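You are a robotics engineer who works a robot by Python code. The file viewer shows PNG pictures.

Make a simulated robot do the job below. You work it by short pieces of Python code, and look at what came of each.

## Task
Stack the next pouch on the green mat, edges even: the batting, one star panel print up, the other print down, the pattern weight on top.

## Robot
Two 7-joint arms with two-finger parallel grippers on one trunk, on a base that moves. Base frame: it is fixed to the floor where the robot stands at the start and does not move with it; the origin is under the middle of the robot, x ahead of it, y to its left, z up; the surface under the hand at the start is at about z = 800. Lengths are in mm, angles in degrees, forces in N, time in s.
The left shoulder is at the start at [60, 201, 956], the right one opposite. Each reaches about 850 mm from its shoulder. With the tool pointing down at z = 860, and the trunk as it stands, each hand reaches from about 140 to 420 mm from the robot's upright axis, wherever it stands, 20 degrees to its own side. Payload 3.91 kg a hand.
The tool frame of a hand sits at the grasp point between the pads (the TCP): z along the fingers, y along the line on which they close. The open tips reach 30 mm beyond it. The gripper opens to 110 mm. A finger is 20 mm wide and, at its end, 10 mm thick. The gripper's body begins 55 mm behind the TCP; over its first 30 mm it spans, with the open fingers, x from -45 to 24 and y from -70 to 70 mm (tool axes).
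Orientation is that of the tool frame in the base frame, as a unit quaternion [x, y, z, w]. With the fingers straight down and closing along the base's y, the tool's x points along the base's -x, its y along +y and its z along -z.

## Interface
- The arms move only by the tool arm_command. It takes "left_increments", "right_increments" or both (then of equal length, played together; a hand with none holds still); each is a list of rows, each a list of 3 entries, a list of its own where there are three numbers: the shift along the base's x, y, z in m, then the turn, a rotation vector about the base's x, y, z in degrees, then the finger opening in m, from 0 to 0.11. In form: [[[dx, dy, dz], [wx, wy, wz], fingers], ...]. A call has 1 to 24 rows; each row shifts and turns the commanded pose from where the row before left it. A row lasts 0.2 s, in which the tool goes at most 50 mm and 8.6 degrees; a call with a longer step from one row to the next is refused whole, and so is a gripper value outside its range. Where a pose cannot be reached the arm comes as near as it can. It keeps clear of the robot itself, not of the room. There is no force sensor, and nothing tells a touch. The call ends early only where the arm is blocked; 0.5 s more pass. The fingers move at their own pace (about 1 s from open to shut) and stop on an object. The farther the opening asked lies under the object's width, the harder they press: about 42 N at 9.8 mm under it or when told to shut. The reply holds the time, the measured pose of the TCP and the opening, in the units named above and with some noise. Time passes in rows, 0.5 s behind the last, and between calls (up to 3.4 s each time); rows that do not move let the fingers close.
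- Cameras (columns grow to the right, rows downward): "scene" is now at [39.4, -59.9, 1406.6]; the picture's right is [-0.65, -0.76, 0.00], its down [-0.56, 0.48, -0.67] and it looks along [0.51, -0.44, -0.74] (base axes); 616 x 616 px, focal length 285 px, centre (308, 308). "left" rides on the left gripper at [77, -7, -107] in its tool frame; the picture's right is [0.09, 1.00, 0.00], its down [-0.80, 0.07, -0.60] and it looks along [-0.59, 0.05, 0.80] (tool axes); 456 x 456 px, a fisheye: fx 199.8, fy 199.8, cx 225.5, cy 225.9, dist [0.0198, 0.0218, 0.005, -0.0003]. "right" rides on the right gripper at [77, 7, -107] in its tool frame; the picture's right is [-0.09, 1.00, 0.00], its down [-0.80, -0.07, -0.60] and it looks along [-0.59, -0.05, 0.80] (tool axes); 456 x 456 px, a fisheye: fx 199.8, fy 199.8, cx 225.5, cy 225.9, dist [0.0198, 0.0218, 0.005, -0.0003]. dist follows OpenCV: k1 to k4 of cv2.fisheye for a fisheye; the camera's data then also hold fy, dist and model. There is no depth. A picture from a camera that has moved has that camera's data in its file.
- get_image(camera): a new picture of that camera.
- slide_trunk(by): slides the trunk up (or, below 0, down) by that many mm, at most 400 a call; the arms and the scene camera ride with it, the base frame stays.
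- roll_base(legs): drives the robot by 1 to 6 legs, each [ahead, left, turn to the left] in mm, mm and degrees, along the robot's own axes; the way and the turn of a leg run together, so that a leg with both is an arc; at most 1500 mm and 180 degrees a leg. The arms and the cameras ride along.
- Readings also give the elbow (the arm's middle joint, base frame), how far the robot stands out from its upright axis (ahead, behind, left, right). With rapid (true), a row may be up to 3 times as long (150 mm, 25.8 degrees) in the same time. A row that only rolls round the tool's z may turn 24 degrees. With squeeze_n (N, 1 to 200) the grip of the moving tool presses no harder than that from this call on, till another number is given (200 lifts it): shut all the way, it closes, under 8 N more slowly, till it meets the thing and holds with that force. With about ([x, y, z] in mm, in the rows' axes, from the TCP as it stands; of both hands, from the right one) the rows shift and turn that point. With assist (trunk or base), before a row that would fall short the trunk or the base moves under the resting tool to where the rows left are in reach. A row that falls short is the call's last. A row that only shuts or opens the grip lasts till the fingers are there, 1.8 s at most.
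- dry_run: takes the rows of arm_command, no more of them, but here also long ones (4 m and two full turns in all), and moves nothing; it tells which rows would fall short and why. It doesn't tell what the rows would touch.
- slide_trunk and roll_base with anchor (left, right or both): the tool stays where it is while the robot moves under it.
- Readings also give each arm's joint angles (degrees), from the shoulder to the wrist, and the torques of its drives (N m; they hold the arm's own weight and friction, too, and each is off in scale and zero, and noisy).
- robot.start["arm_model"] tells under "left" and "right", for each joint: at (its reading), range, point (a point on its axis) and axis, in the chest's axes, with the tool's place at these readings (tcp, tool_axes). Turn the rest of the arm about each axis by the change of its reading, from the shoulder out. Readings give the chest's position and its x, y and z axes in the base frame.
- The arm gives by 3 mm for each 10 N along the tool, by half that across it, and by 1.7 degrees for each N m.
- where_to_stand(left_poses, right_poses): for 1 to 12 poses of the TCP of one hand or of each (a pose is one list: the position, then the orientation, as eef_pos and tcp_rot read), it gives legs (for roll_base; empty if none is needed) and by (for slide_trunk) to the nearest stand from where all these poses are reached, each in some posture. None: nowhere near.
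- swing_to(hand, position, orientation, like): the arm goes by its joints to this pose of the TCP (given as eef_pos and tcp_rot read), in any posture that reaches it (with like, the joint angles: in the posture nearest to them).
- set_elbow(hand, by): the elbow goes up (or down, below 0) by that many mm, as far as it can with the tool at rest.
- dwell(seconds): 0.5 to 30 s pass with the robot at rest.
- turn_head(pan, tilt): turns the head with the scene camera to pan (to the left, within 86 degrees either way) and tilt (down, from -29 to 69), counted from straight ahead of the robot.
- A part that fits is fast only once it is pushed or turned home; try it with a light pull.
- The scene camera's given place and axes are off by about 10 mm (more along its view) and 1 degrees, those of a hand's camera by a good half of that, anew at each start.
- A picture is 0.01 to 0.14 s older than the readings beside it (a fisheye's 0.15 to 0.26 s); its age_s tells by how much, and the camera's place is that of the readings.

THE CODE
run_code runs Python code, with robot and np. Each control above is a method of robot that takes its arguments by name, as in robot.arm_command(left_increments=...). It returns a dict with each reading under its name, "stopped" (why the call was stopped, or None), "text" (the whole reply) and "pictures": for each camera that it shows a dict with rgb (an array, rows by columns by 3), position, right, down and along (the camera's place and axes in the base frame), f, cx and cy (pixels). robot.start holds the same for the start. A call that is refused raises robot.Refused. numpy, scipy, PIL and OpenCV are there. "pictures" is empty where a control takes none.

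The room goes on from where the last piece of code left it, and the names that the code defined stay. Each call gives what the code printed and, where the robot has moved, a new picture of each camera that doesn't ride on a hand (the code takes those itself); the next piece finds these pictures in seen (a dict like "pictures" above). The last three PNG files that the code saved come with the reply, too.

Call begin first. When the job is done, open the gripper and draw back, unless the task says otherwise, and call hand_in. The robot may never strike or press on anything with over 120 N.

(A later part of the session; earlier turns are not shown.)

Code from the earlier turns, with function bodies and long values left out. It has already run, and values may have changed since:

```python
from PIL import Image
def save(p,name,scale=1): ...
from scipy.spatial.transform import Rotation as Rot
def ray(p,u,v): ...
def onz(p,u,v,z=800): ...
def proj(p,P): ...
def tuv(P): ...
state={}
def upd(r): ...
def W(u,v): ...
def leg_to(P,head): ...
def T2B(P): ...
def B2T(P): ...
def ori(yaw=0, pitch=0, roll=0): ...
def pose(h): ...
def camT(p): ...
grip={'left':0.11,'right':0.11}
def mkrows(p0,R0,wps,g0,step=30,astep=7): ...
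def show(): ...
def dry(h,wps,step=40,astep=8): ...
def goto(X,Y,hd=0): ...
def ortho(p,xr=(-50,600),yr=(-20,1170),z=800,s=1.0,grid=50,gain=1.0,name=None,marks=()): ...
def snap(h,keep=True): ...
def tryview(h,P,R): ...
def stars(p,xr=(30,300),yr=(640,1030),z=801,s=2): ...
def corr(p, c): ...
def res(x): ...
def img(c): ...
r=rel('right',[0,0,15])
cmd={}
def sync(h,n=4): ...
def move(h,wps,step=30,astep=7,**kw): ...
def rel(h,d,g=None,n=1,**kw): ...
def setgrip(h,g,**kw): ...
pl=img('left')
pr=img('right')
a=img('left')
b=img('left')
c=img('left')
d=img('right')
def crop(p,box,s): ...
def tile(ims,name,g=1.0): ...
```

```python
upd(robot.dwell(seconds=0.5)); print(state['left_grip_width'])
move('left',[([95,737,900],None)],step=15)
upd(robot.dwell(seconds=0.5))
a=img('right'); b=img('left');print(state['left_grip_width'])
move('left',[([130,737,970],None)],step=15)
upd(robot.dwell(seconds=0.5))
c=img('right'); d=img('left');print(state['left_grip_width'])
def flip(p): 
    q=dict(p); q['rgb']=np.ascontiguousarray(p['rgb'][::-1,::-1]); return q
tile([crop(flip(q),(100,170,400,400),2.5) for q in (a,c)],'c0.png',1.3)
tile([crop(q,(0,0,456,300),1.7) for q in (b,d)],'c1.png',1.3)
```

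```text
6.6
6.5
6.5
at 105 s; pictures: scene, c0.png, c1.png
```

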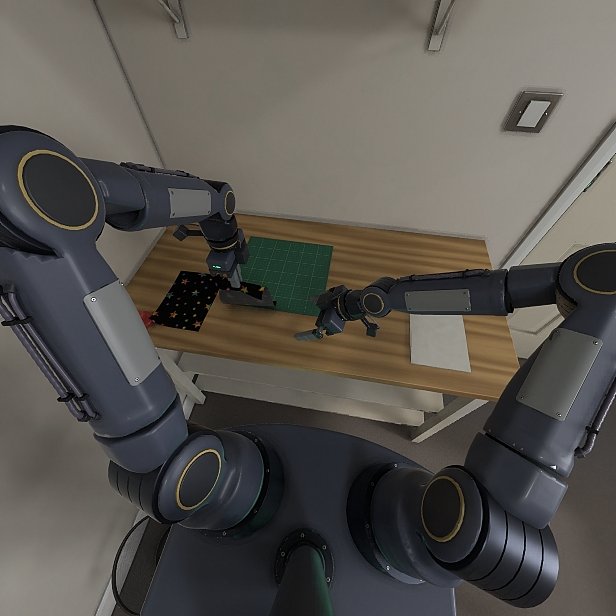

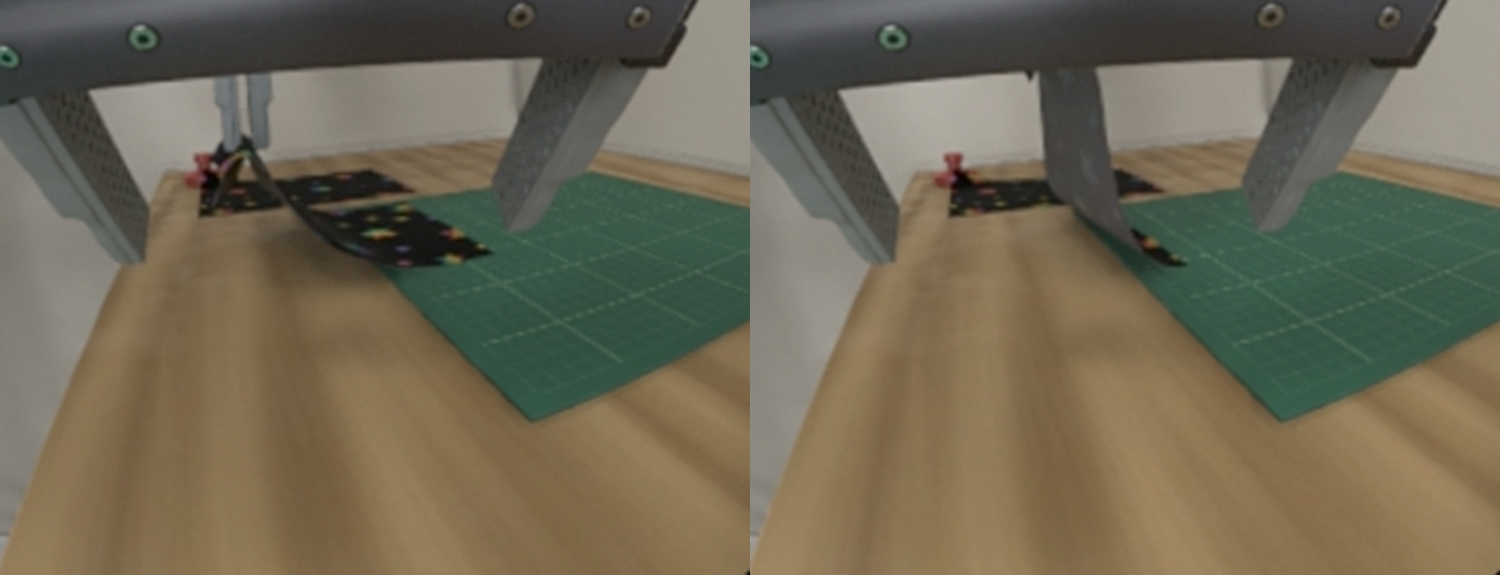

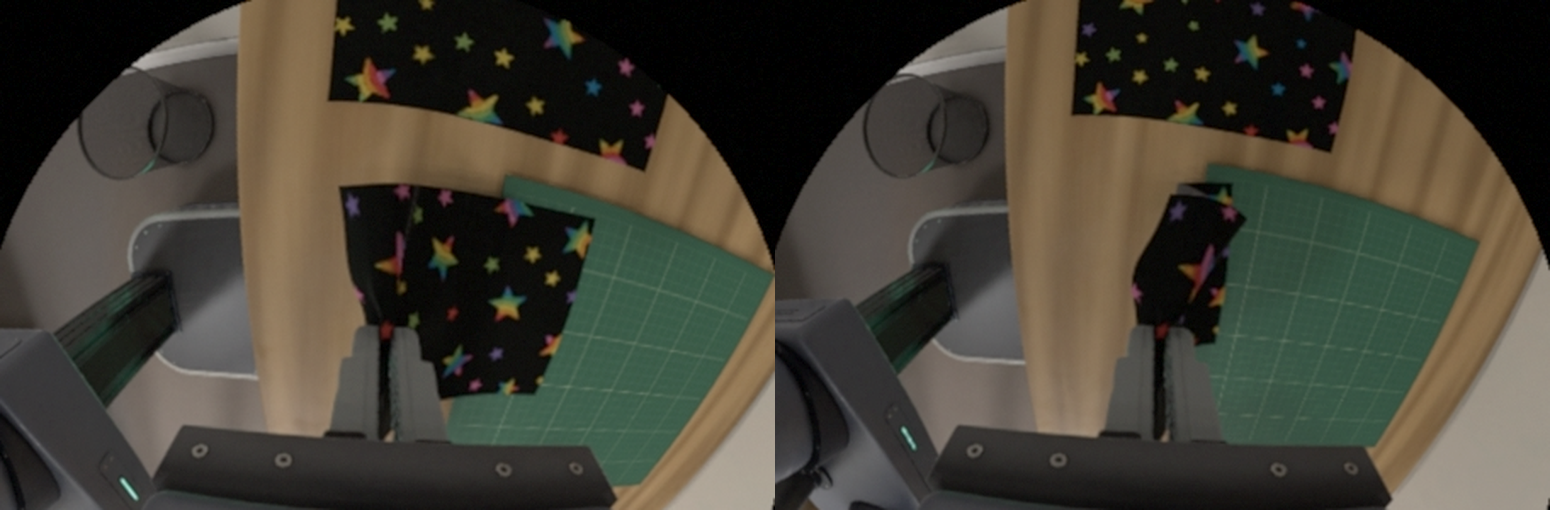

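```python
print(dry('right',[([130,170,920],ori(80,55))]))
print(dry('left',[([130,737,1030],None),([70,400,1030],None),([240,400,850],None)]))
move('right',[([130,170,920],ori(80,55))])
move('left',[([140,737,1030],None)],step=15)
move('left',[([70,400,1030],None)],step=20)
upd(robot.dwell(seconds=1))
c=img('right'); d=img('left');print(state['left_grip_width'])
save(flip(c),'c0.png',2)
show()
```

```text
every row is in reach
left hand would fall short: row 2, 3 (row 2: the arm would meet the other arm; short by 81.0 mm and 0.0 degrees; another posture of the arm reaches the last pose; with assist the robot looks for a place from which the rows are in reach)
6.5
left [  68.7  398.6 1031.3] z [-0.006 -0.003 -1.   ] y [ 1.     0.005 -0.006] grip 6.5 elbow [-131.  616. 1351.] q [-46.3, 40.0, -6.0, 85.5, -11.6, 68.4, -42.4]
right [131.9 170.6 919.9] z [ 0.142  0.809 -0.571] y [-0.984  0.177  0.005] grip 110.1 elbow [-205.  -53. 1080.] q [74.9, 66.3, 77.1, 88.6, -30.1, 68.1, -83.7]
robot [-338.  472.] -0.4 trunk [-500.0, 90.0] t 115.9
at 116 s; pictures: scene, c0.png
```

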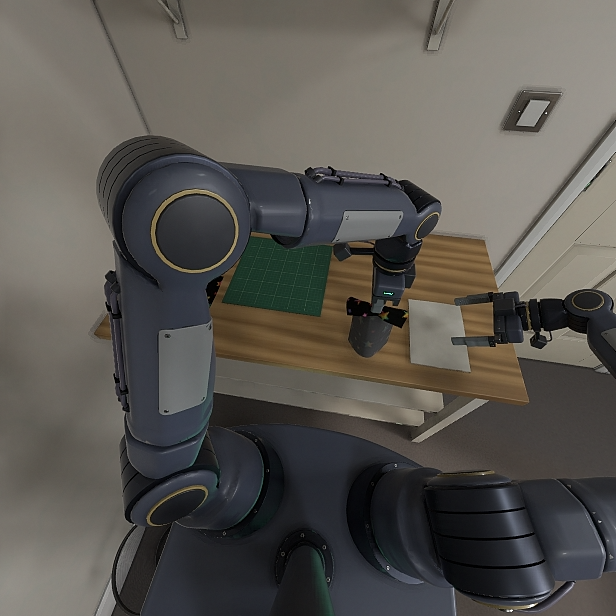

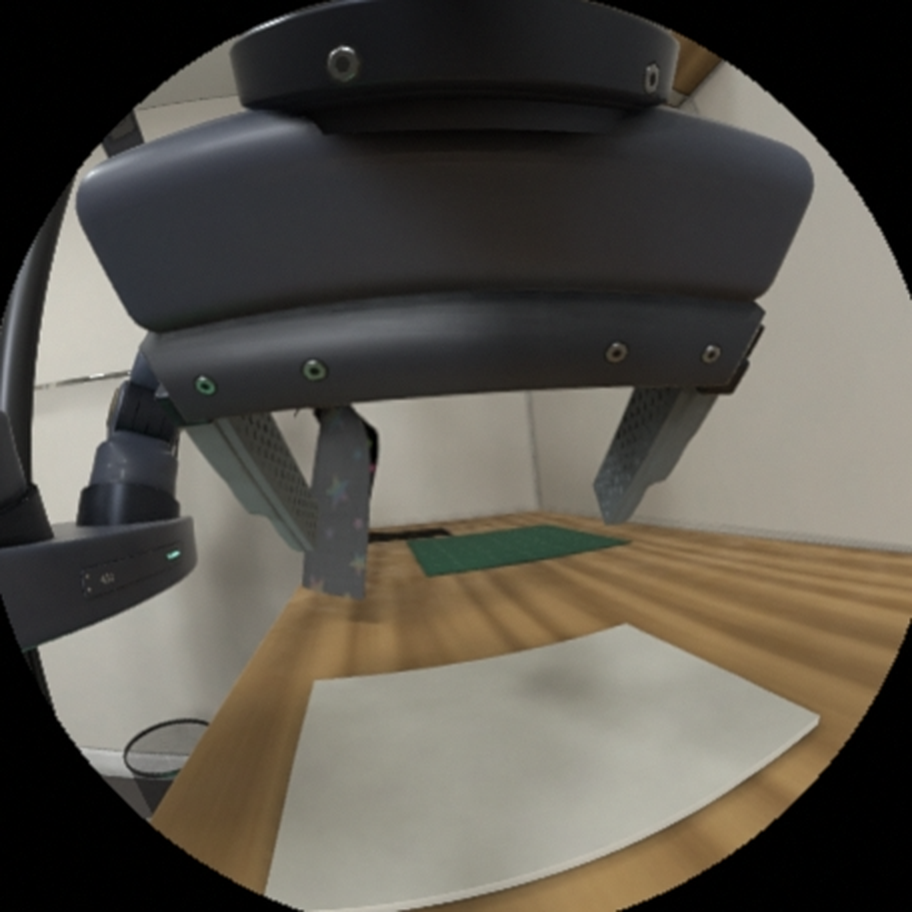

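```python
print(dry('left',[([70,400,1000],None),([240,400,850],None)]))
fr=[]
for P in [[75,400,1000],[110,400,985],[160,400,950]]:
    move('left',[(P,None)],step=10); fr.append(img('right'))
tile([crop(flip(q),(110,170,330,380),2.4) for q in fr],'c0.png',1.3)
save(img('left'),'c1.png',2)
```

```text
every row is in reach
at 121 s; pictures: scene, c0.png, c1.png
```

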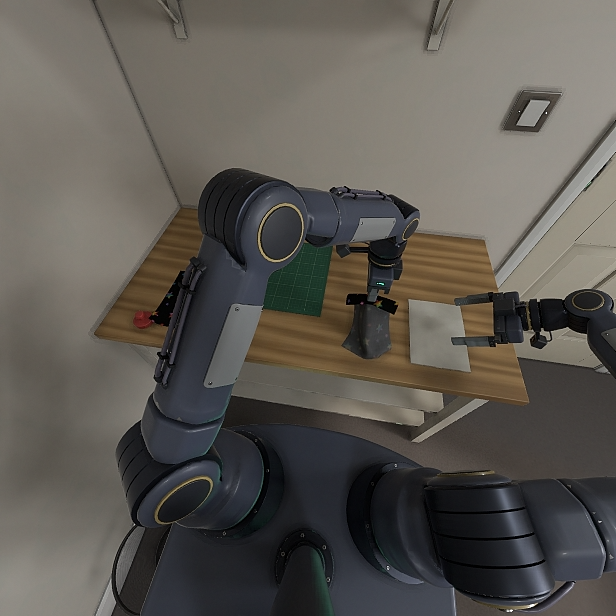

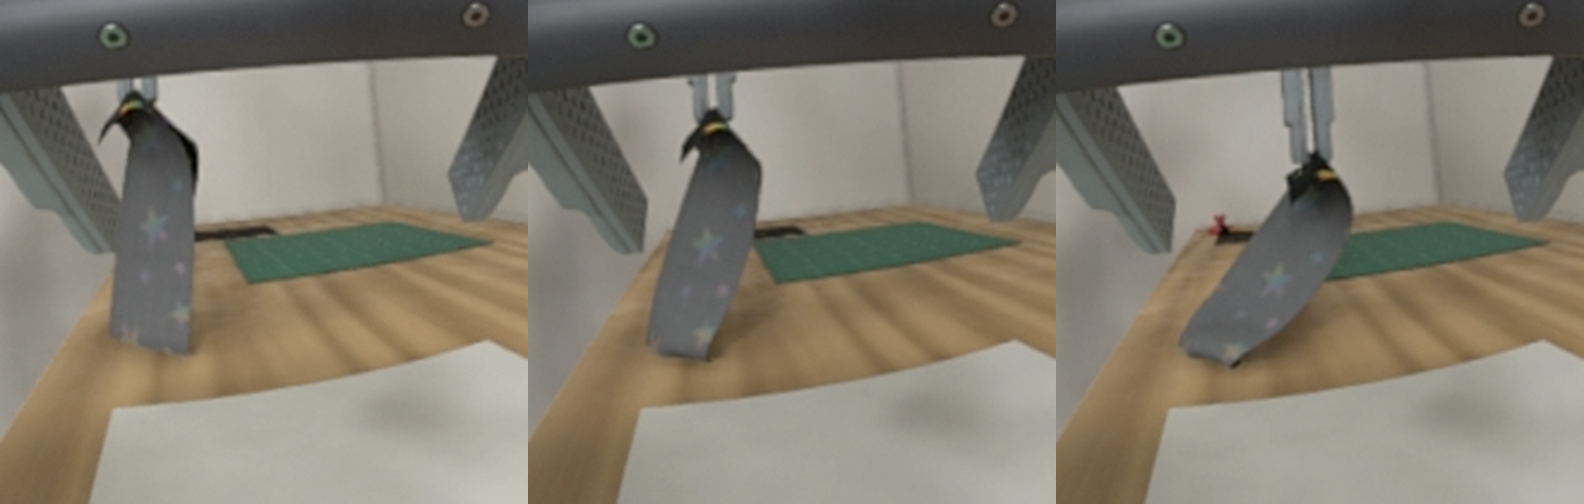

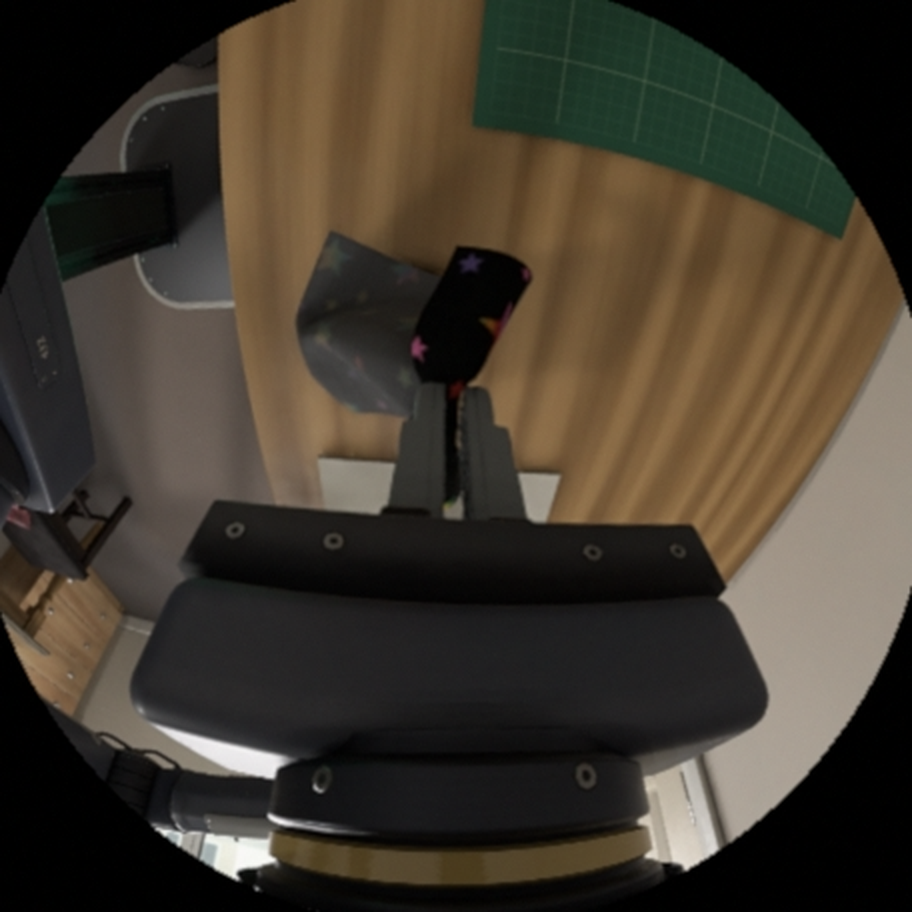

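```python
def lean(yaw,a,b=0):
    # tips lean toward +X by a deg, toward +Y by b deg, on top of the yawed down pose
    return Rot.from_euler('x',b,degrees=True)*Rot.from_euler('y',-a,degrees=True)*ori(yaw)
wp=[([205,400,915],lean(-90,-10)),([240,400,880],lean(-90,-25))]
print(dry('left',wp))
fr=[]
for w in wp:
    t=dry('left',[w])
    if 'every row' not in t: print(t); break
    move('left',[w],step=10,astep=4); fr.append(img('right'))
tile([crop(flip(q),(110,170,330,380),3) for q in fr],'c0.png',1.3)
save(img('left'),'c1.png',2)
show()
```

```text
left hand would fall short: row 2 (row 2: the arm is stretched; short by 10.0 mm and 3.0 degrees; no clear posture reaches the last pose from here; it does with the base 100.0 mm ahead and 0.0 to the left; it does with the tool turned by [-28.0, 11.0, 0.0] degrees about the base axes; with assist the robot looks for a place from which the rows are in reach)
left hand would fall short: row 1 (row 1: the arm is stretched; short by 11.0 mm and 3.0 degrees; no clear posture reaches the last pose from here; it does with the base 100.0 mm ahead and 0.0 to the left; it does with the tool turned by [-28.0, 11.0, 0.0] degrees about the base axes; with assist the robot looks for a place from which the rows are in reach)
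left [203.6 400.7 915.8] z [-0.175 -0.007 -0.985] y [ 0.985  0.001 -0.175] grip 6.1 elbow [  -4.  573. 1222.] q [-29.4, 68.6, -3.4, 51.3, -9.2, 78.5, -56.7]
right [131.9 170.6 919.9] z [ 0.142  0.809 -0.571] y [-0.984  0.177  0.005] grip 110.1 elbow [-204.  -55. 1081.] q [75.0, 66.2, 77.1, 88.7, -30.1, 68.0, -83.7]
robot [-338.  472.] -0.4 trunk [-500.0, 90.0] t 122.8
at 123 s; pictures: scene, c0.png, c1.png
```

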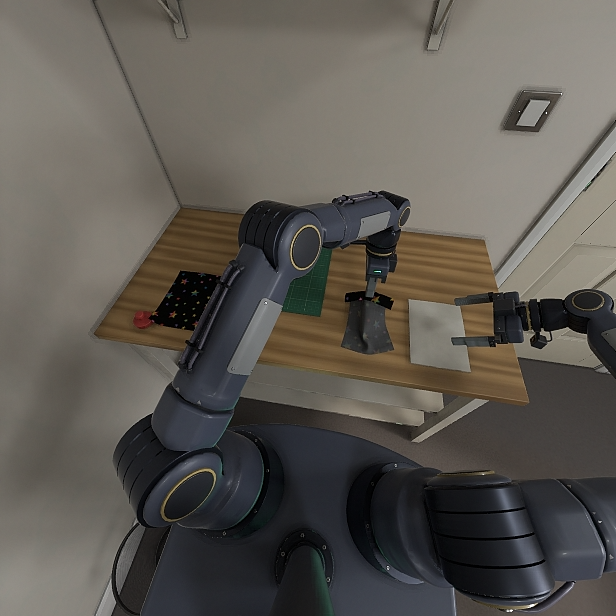

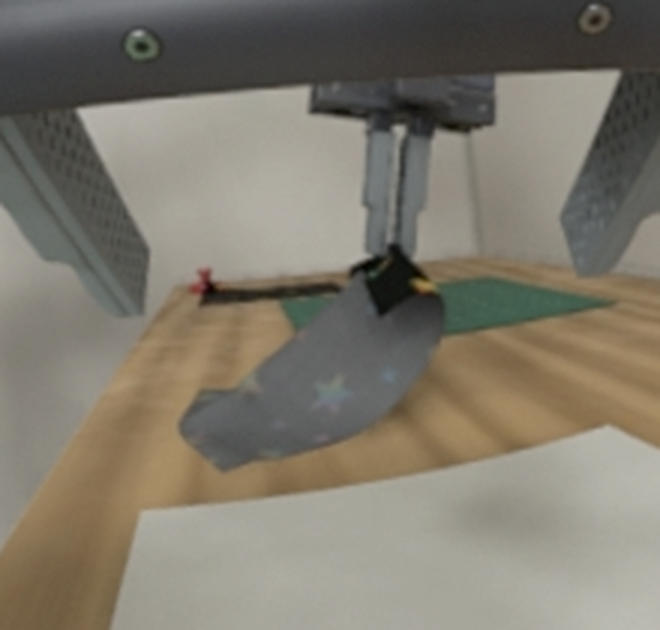

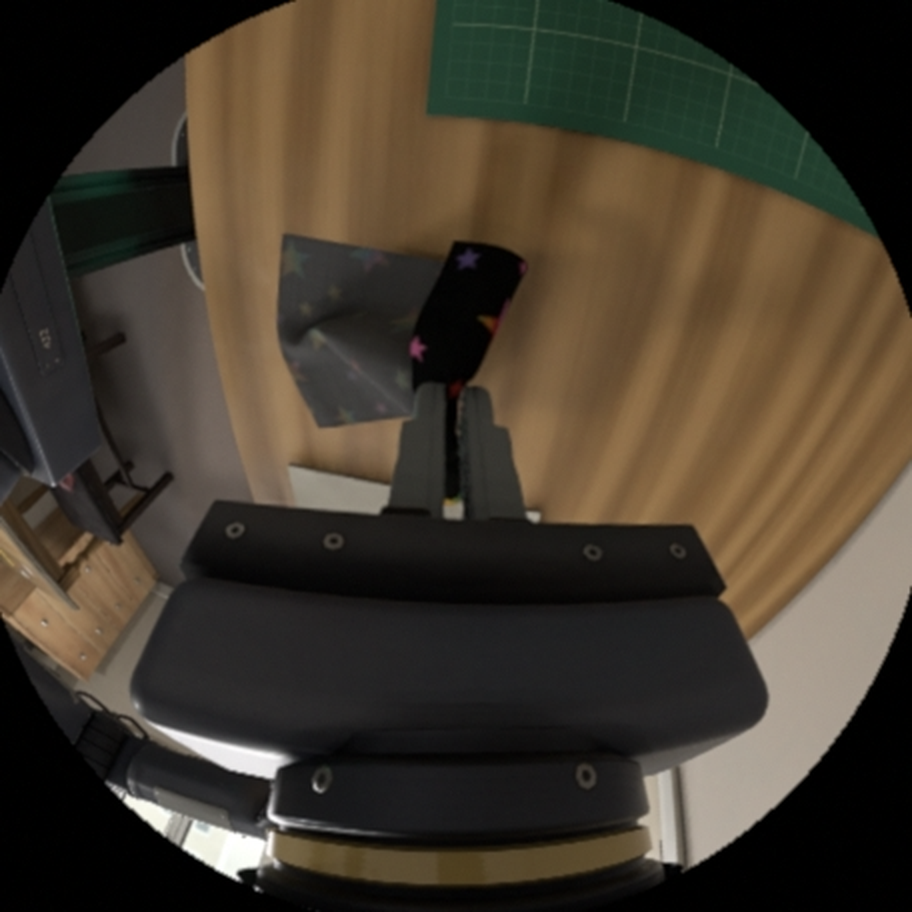

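```python
w=([228,400,880],lean(-90,-15))
t=dry('left',[w]); print(t)
fr=[]
if 'every row' in t:
    move('left',[w],step=10,astep=4); fr.append(img('right'))
    setgrip('left',70); fr.append(img('right'))
    move('left',[([228,400,940],lean(-90,0))],step=15); upd(robot.dwell(seconds=1)); fr.append(img('right'))
    tile([crop(flip(q),(110,170,330,380),2.4) for q in fr],'c0.png',1.3)
    save(img('left'),'c1.png',2)
```

```text
every row is in reach
at 128 s; pictures: scene, c0.png, c1.png
```

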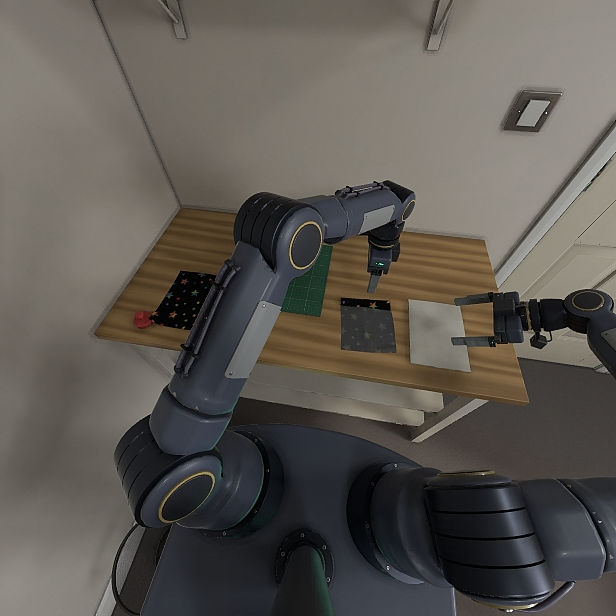

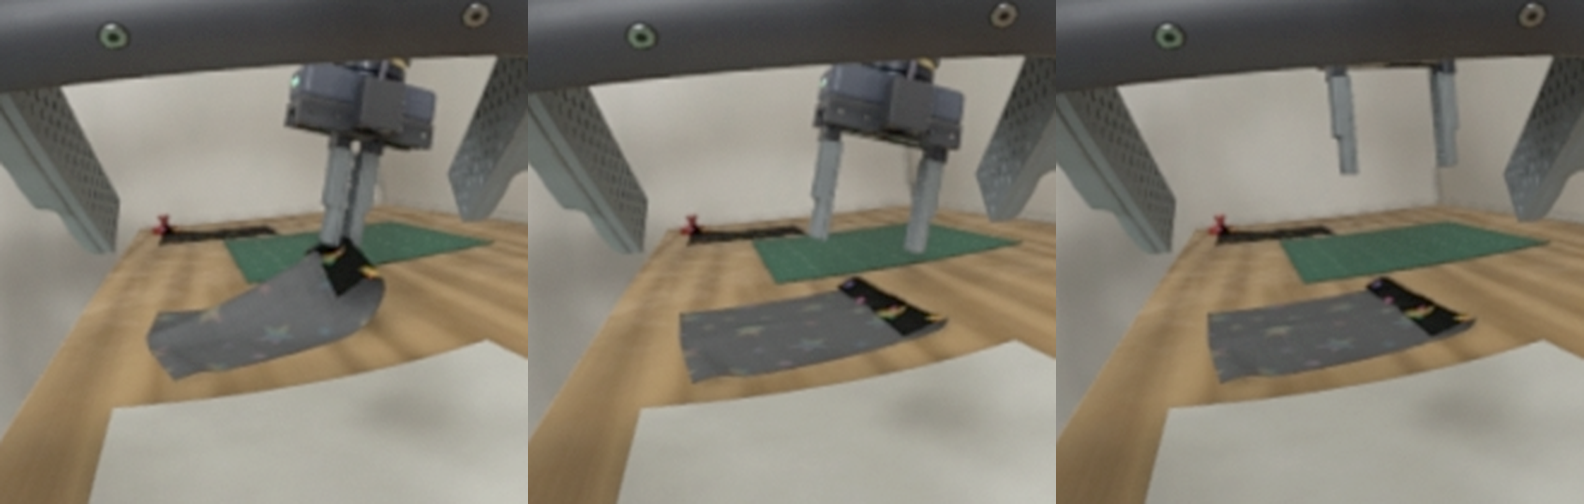

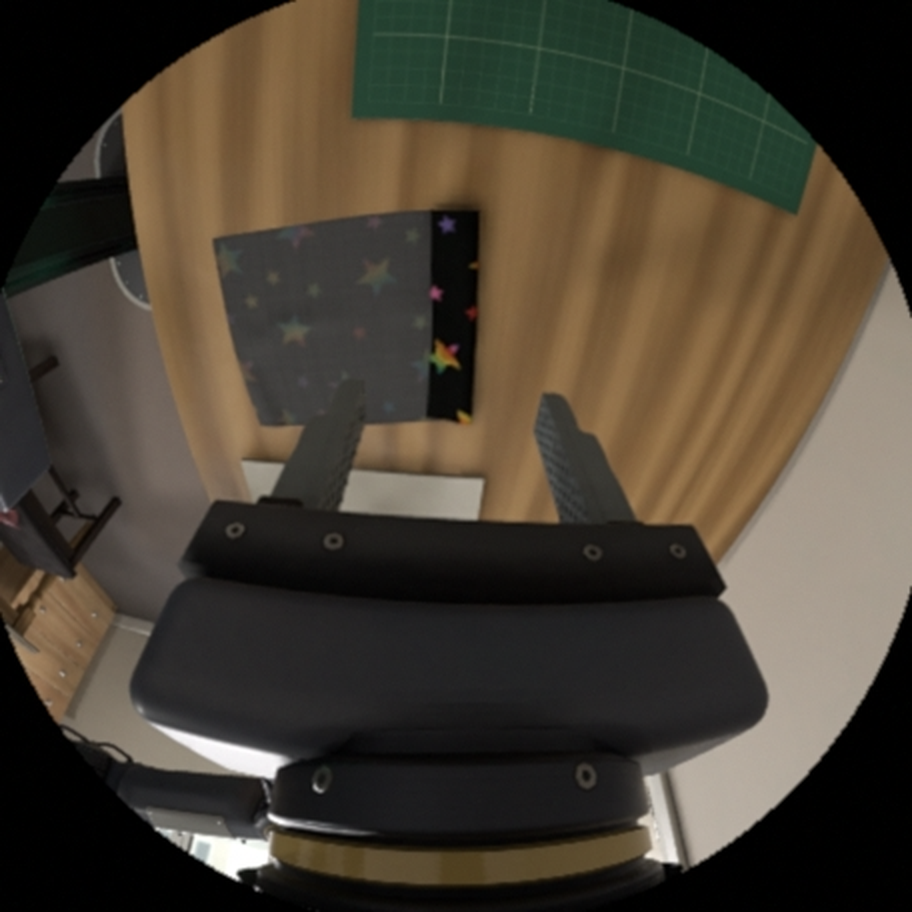

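```python
move('left',[([170,390,890],ori(-90),110)])
upd(robot.dwell(seconds=0.5))
pl=img('left'); save(pl,'c1.png',2)
ortho(pl,(20,300),(290,540),801,3,grid=20,name='o1.png',gain=1.3)
move('left',[([100,650,1000],ori(-90),110)])
w=([220,300,870],ori(85,45))
t=dry('right',[w]); print(t)
if 'every row' in t: move('right',[w])
upd(robot.dwell(seconds=0.5))
pr=img('right'); tile([crop(flip(pr),(100,180,400,420),4)],'c0.png',1.3)
```

```text
every row is in reach
at 135 s; pictures: scene, c1.png, o1.png, c0.png
```

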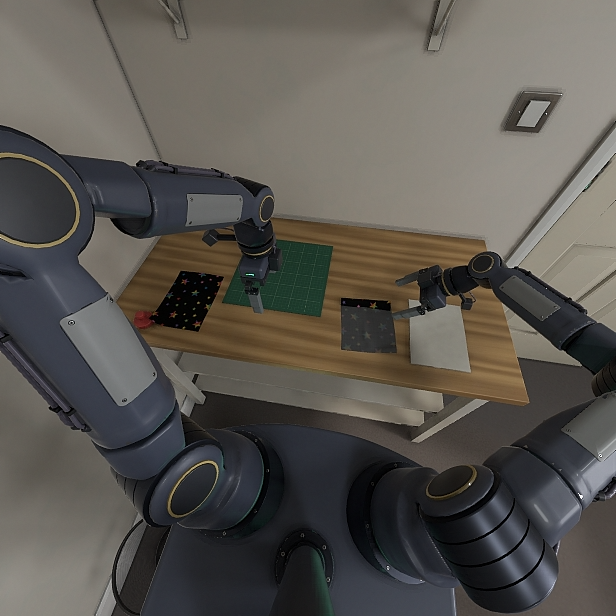

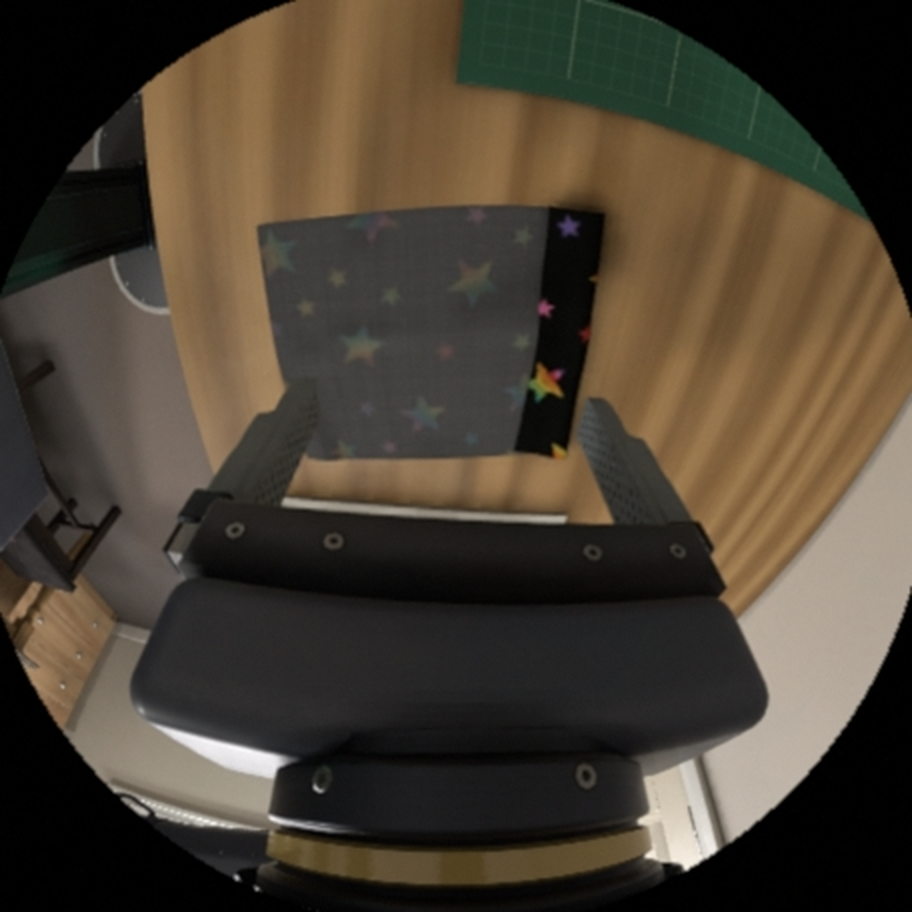

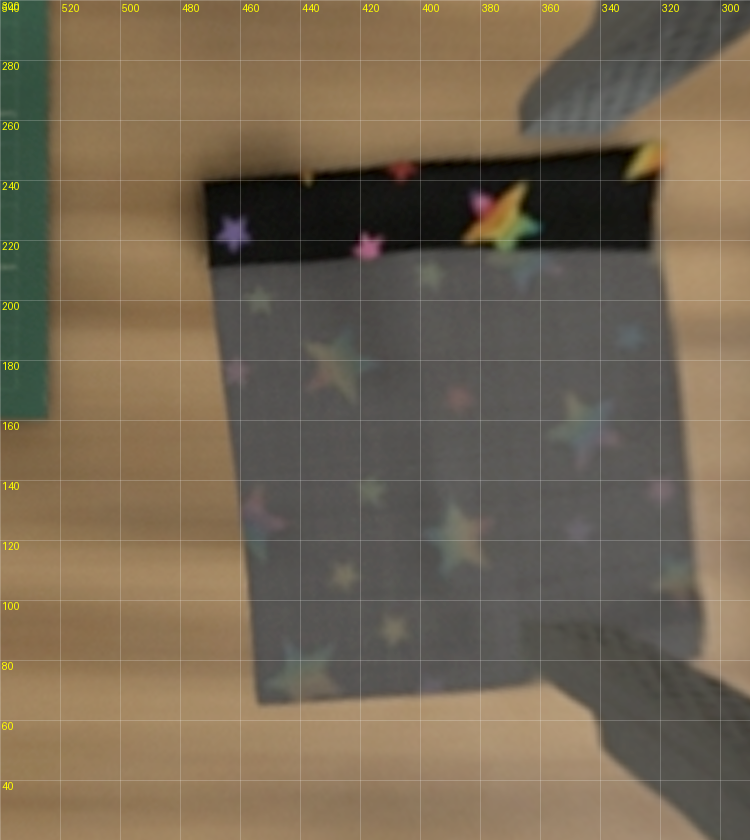

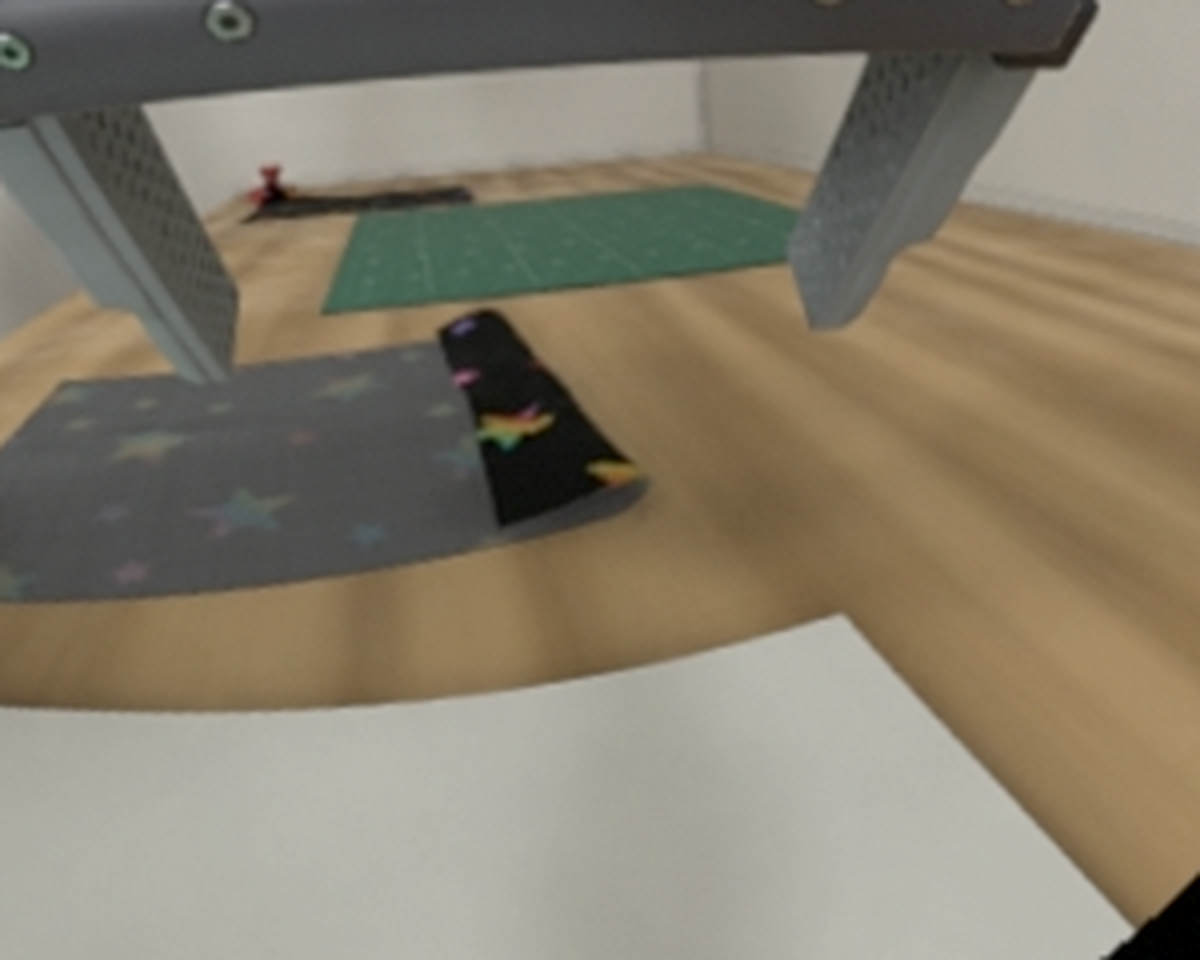

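```python
def lean2(yaw,a):
    # closing line along heading (yaw-90 for right / yaw+90 for left); tips lean along that heading by a
    hd=((yaw+180)%180)-90
    return Rot.from_euler('z',hd,degrees=True)*Rot.from_euler('y',-a,degrees=True)*ori(yaw-hd)
R=lean2(96,4); M=R.as_matrix(); fw=-M[:,1]; print(fw)
pin=np.array([180,394,800.])   # outer lower edge of near finger
def tcp_for(w,dz=0): return pin+fw*(w/2+9)-M[:,2]*30+[0,0,dz]
move('right',[([200,330,900],ori(90,20),10),(tcp_for(10,25),R,10)])
move('right',[(tcp_for(10,4),R,10,3)])
print(pose('right')[0].round(1),tcp_for(10,4).round(1))
move('right',[(tcp_for(10,-1),R,10,3)])
print(pose('right')[0].round(1),tcp_for(10,-1).round(1),state['right_joint torques'])
fr=[img('right')]
for ws in ([16,22,28,34],[40,46,52,58]):
    move('right',[(tcp_for(w,-1),R,w,2) for w in ws]); fr.append(img('right'))
tile([crop(q,(110,60,330,280),2.4) for q in fr],'c0.png',1.3)
```

```text
[0.99209929 0.10427384 0.06975647]
[192.6 395.8 835.1] [191.8 395.2 834.9]
[191.8 397.9 832.1] [191.8 395.2 829.9] [-6.22, -15.51, 5.4, -2.21, 0.08, -0.08, -0.09]
at 143 s; pictures: scene, c0.png
```

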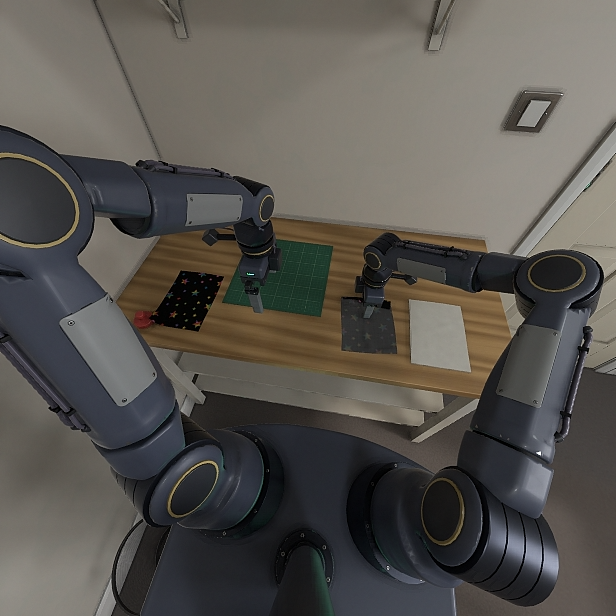

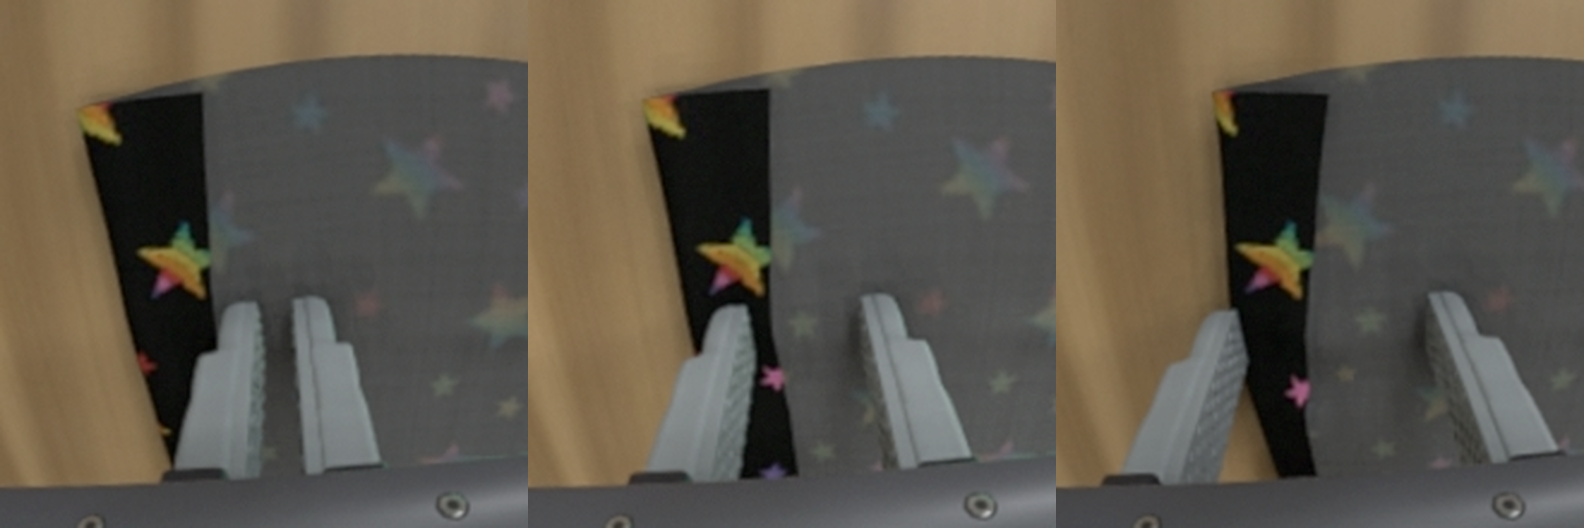

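```python
fr=[]
move('right',[(tcp_for(w,-2),R,w,2) for w in (64,70,76,82)]); fr.append(img('right'))
move('right',[(tcp_for(82,50),R,82,4)]); upd(robot.dwell(seconds=1)); fr.append(img('right'))
tile([crop(q,(90,60,330,280),3) for q in fr],'c0.png',1.3)
ortho(fr[-1],(20,300),(290,540),801,3,grid=20,name='o1.png',gain=1.3);
```

```text
at 147 s; pictures: scene, c0.png, o1.png
```

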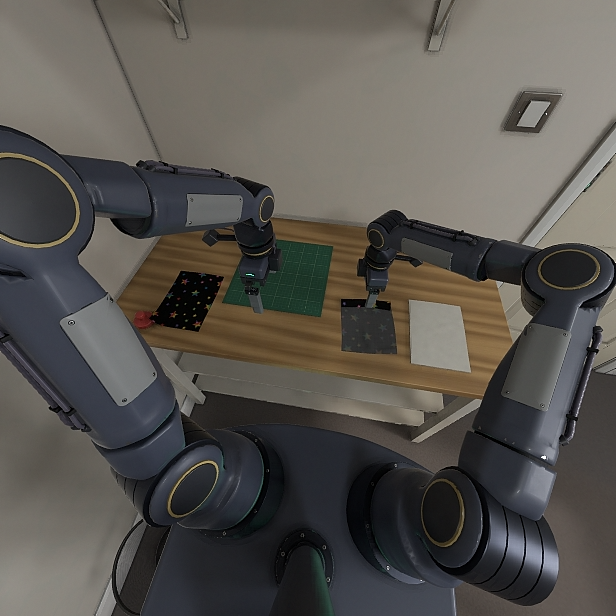

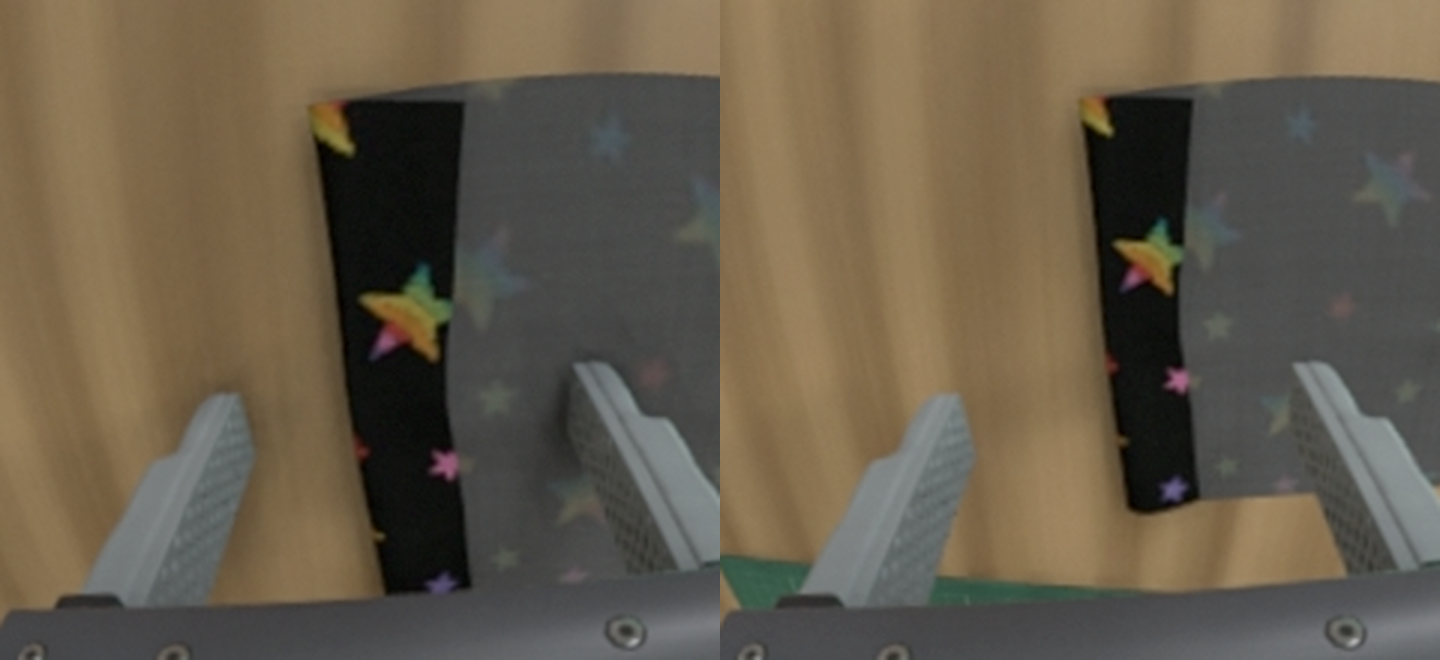

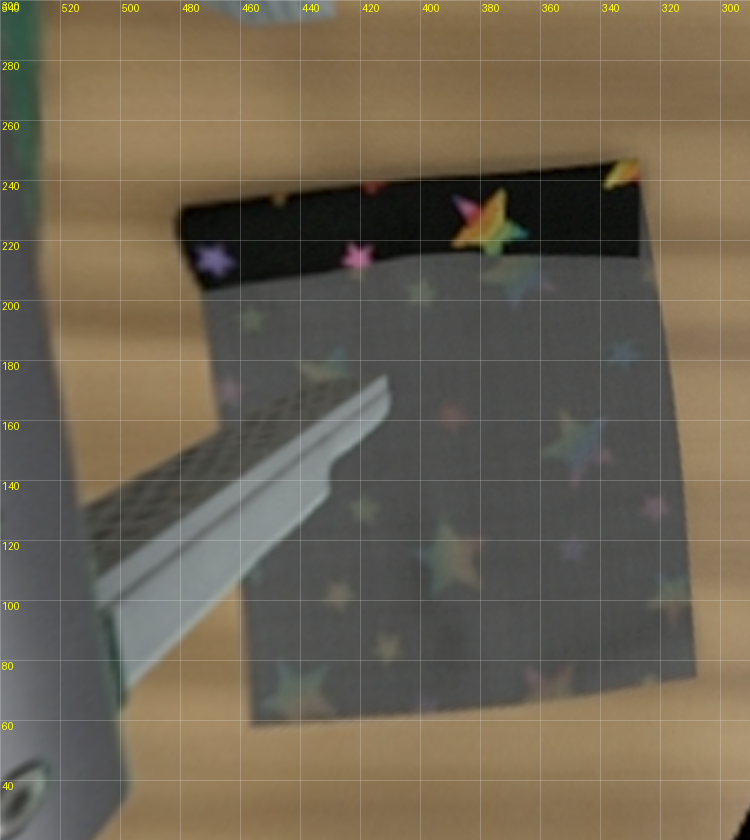

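```python
w=([150,620,900],ori(-85,50))
t=dry('left',[w]); print(t)
if 'every row' in t: move('left',[w])
def pinch(h,c,R,z,op=40,press=2.0,sq=20):
    move(h,[([c[0],c[1],z+30+30],R,op)])
    move(h,[([c[0],c[1],z+30+5],R,op,3),([c[0],c[1],z+30-press],R,op,3)])
    print('touch',pose(h)[0].round(1))
    move(h,[(None,None,op*0.75,2),(None,None,op*0.5,2)])
    move(h,[(None,None,0,1)],squeeze_n=sq)
    upd(robot.dwell(seconds=0.5))
    print('pinched',pose(h)[0].round(1),state[h+'_grip_width'])
pinch('right',[93,387],ori(96),800)
fr=[img('left')]; a=img('right')
move('right',[([105,388,900],None),([140,392,970],None)],step=15); fr.append(img('left'))
move('right',[([150,393,1040],None)],step=15); upd(robot.dwell(seconds=1)); fr.append(img('left'))
tile([crop(flip(q),(120,150,340,380),2.4) for q in fr],'c0.png',1.3)
save(a,'c1.png',2)
```

```text
every row is in reach
touch [ 92.8 387.6 830.5]
pinched [ 93.  387.5 830.5] 1.9
at 162 s; pictures: scene, c0.png, c1.png
```

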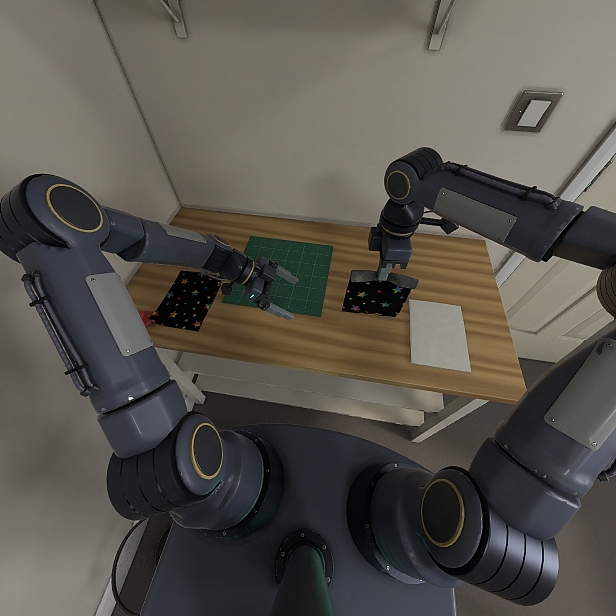

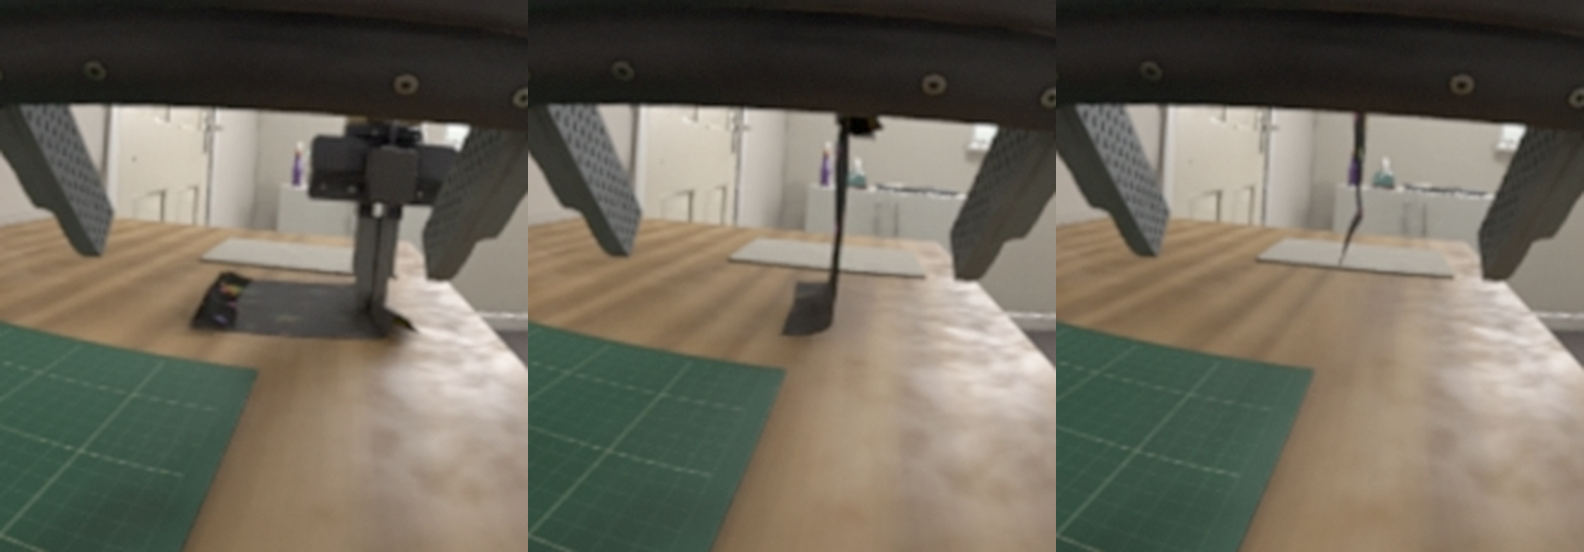

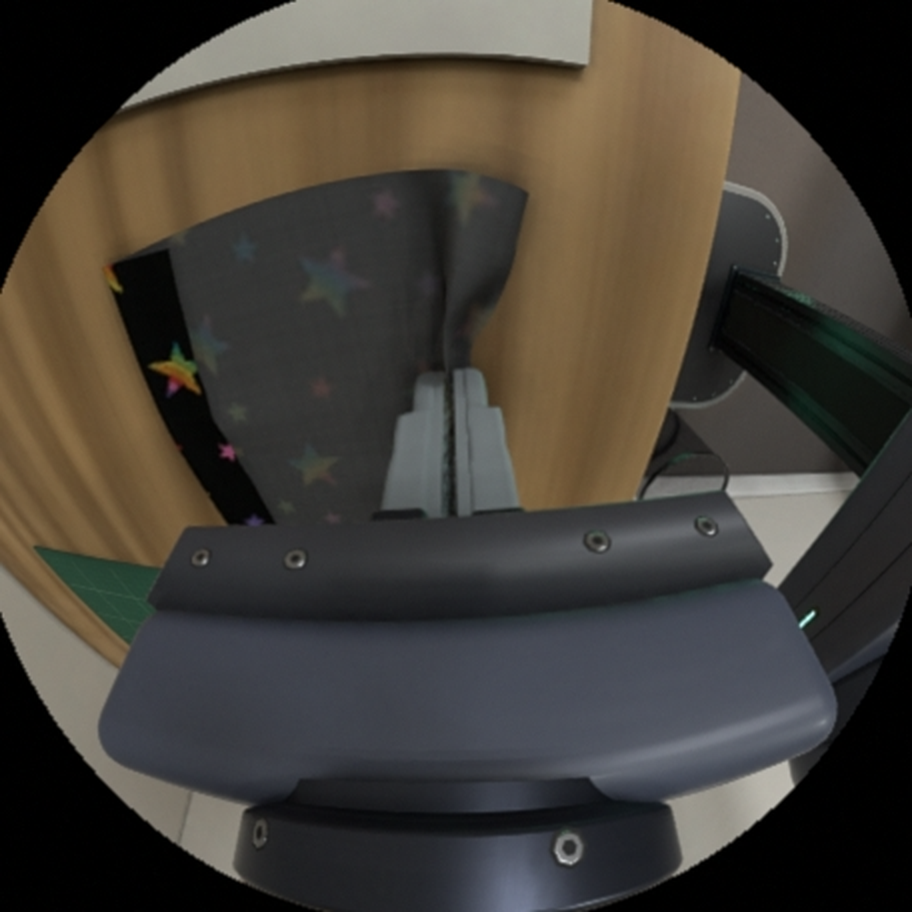

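```python
move('right',[([235,400,1030],ori(90))],step=15)
fr=[]
move('right',[([235,400,1000],None),([205,400,960],None)],step=10); fr.append(img('left'))
move('right',[([150,400,900],None),([105,400,850],None)],step=10); fr.append(img('left'))
move('right',[([95,400,835],None)],step=5); fr.append(img('left')); a=img('right')
move('right',[(None,None,10,2),(None,None,20,2),(None,None,30,2)]); fr.append(img('left'))
move('right',[([95,400,900],None,30)],step=10); 
move('right',[([150,390,920],None,110)]); upd(robot.dwell(seconds=1)); fr.append(img('left')); b=img('right')
tile([crop(flip(q),(140,170,330,340),1.7) for q in fr],'c0.png',1.3)
ortho(a,(20,320),(290,540),801,2.5,grid=20,name='o1.png',gain=1.3);
ortho(b,(20,320),(290,540),801,2.5,grid=20,name='o2.png',gain=1.3);
tile([Image.open('o1.png'),Image.open('o2.png')],'c1.png')
import os; os.remove('o1.png'); os.remove('o2.png')
tile([crop(flip(fr[-1]),(140,220,330,340),6)],'c2.png',1.3)
```

```text
at 177 s; pictures: scene, c0.png, c1.png, c2.png
```

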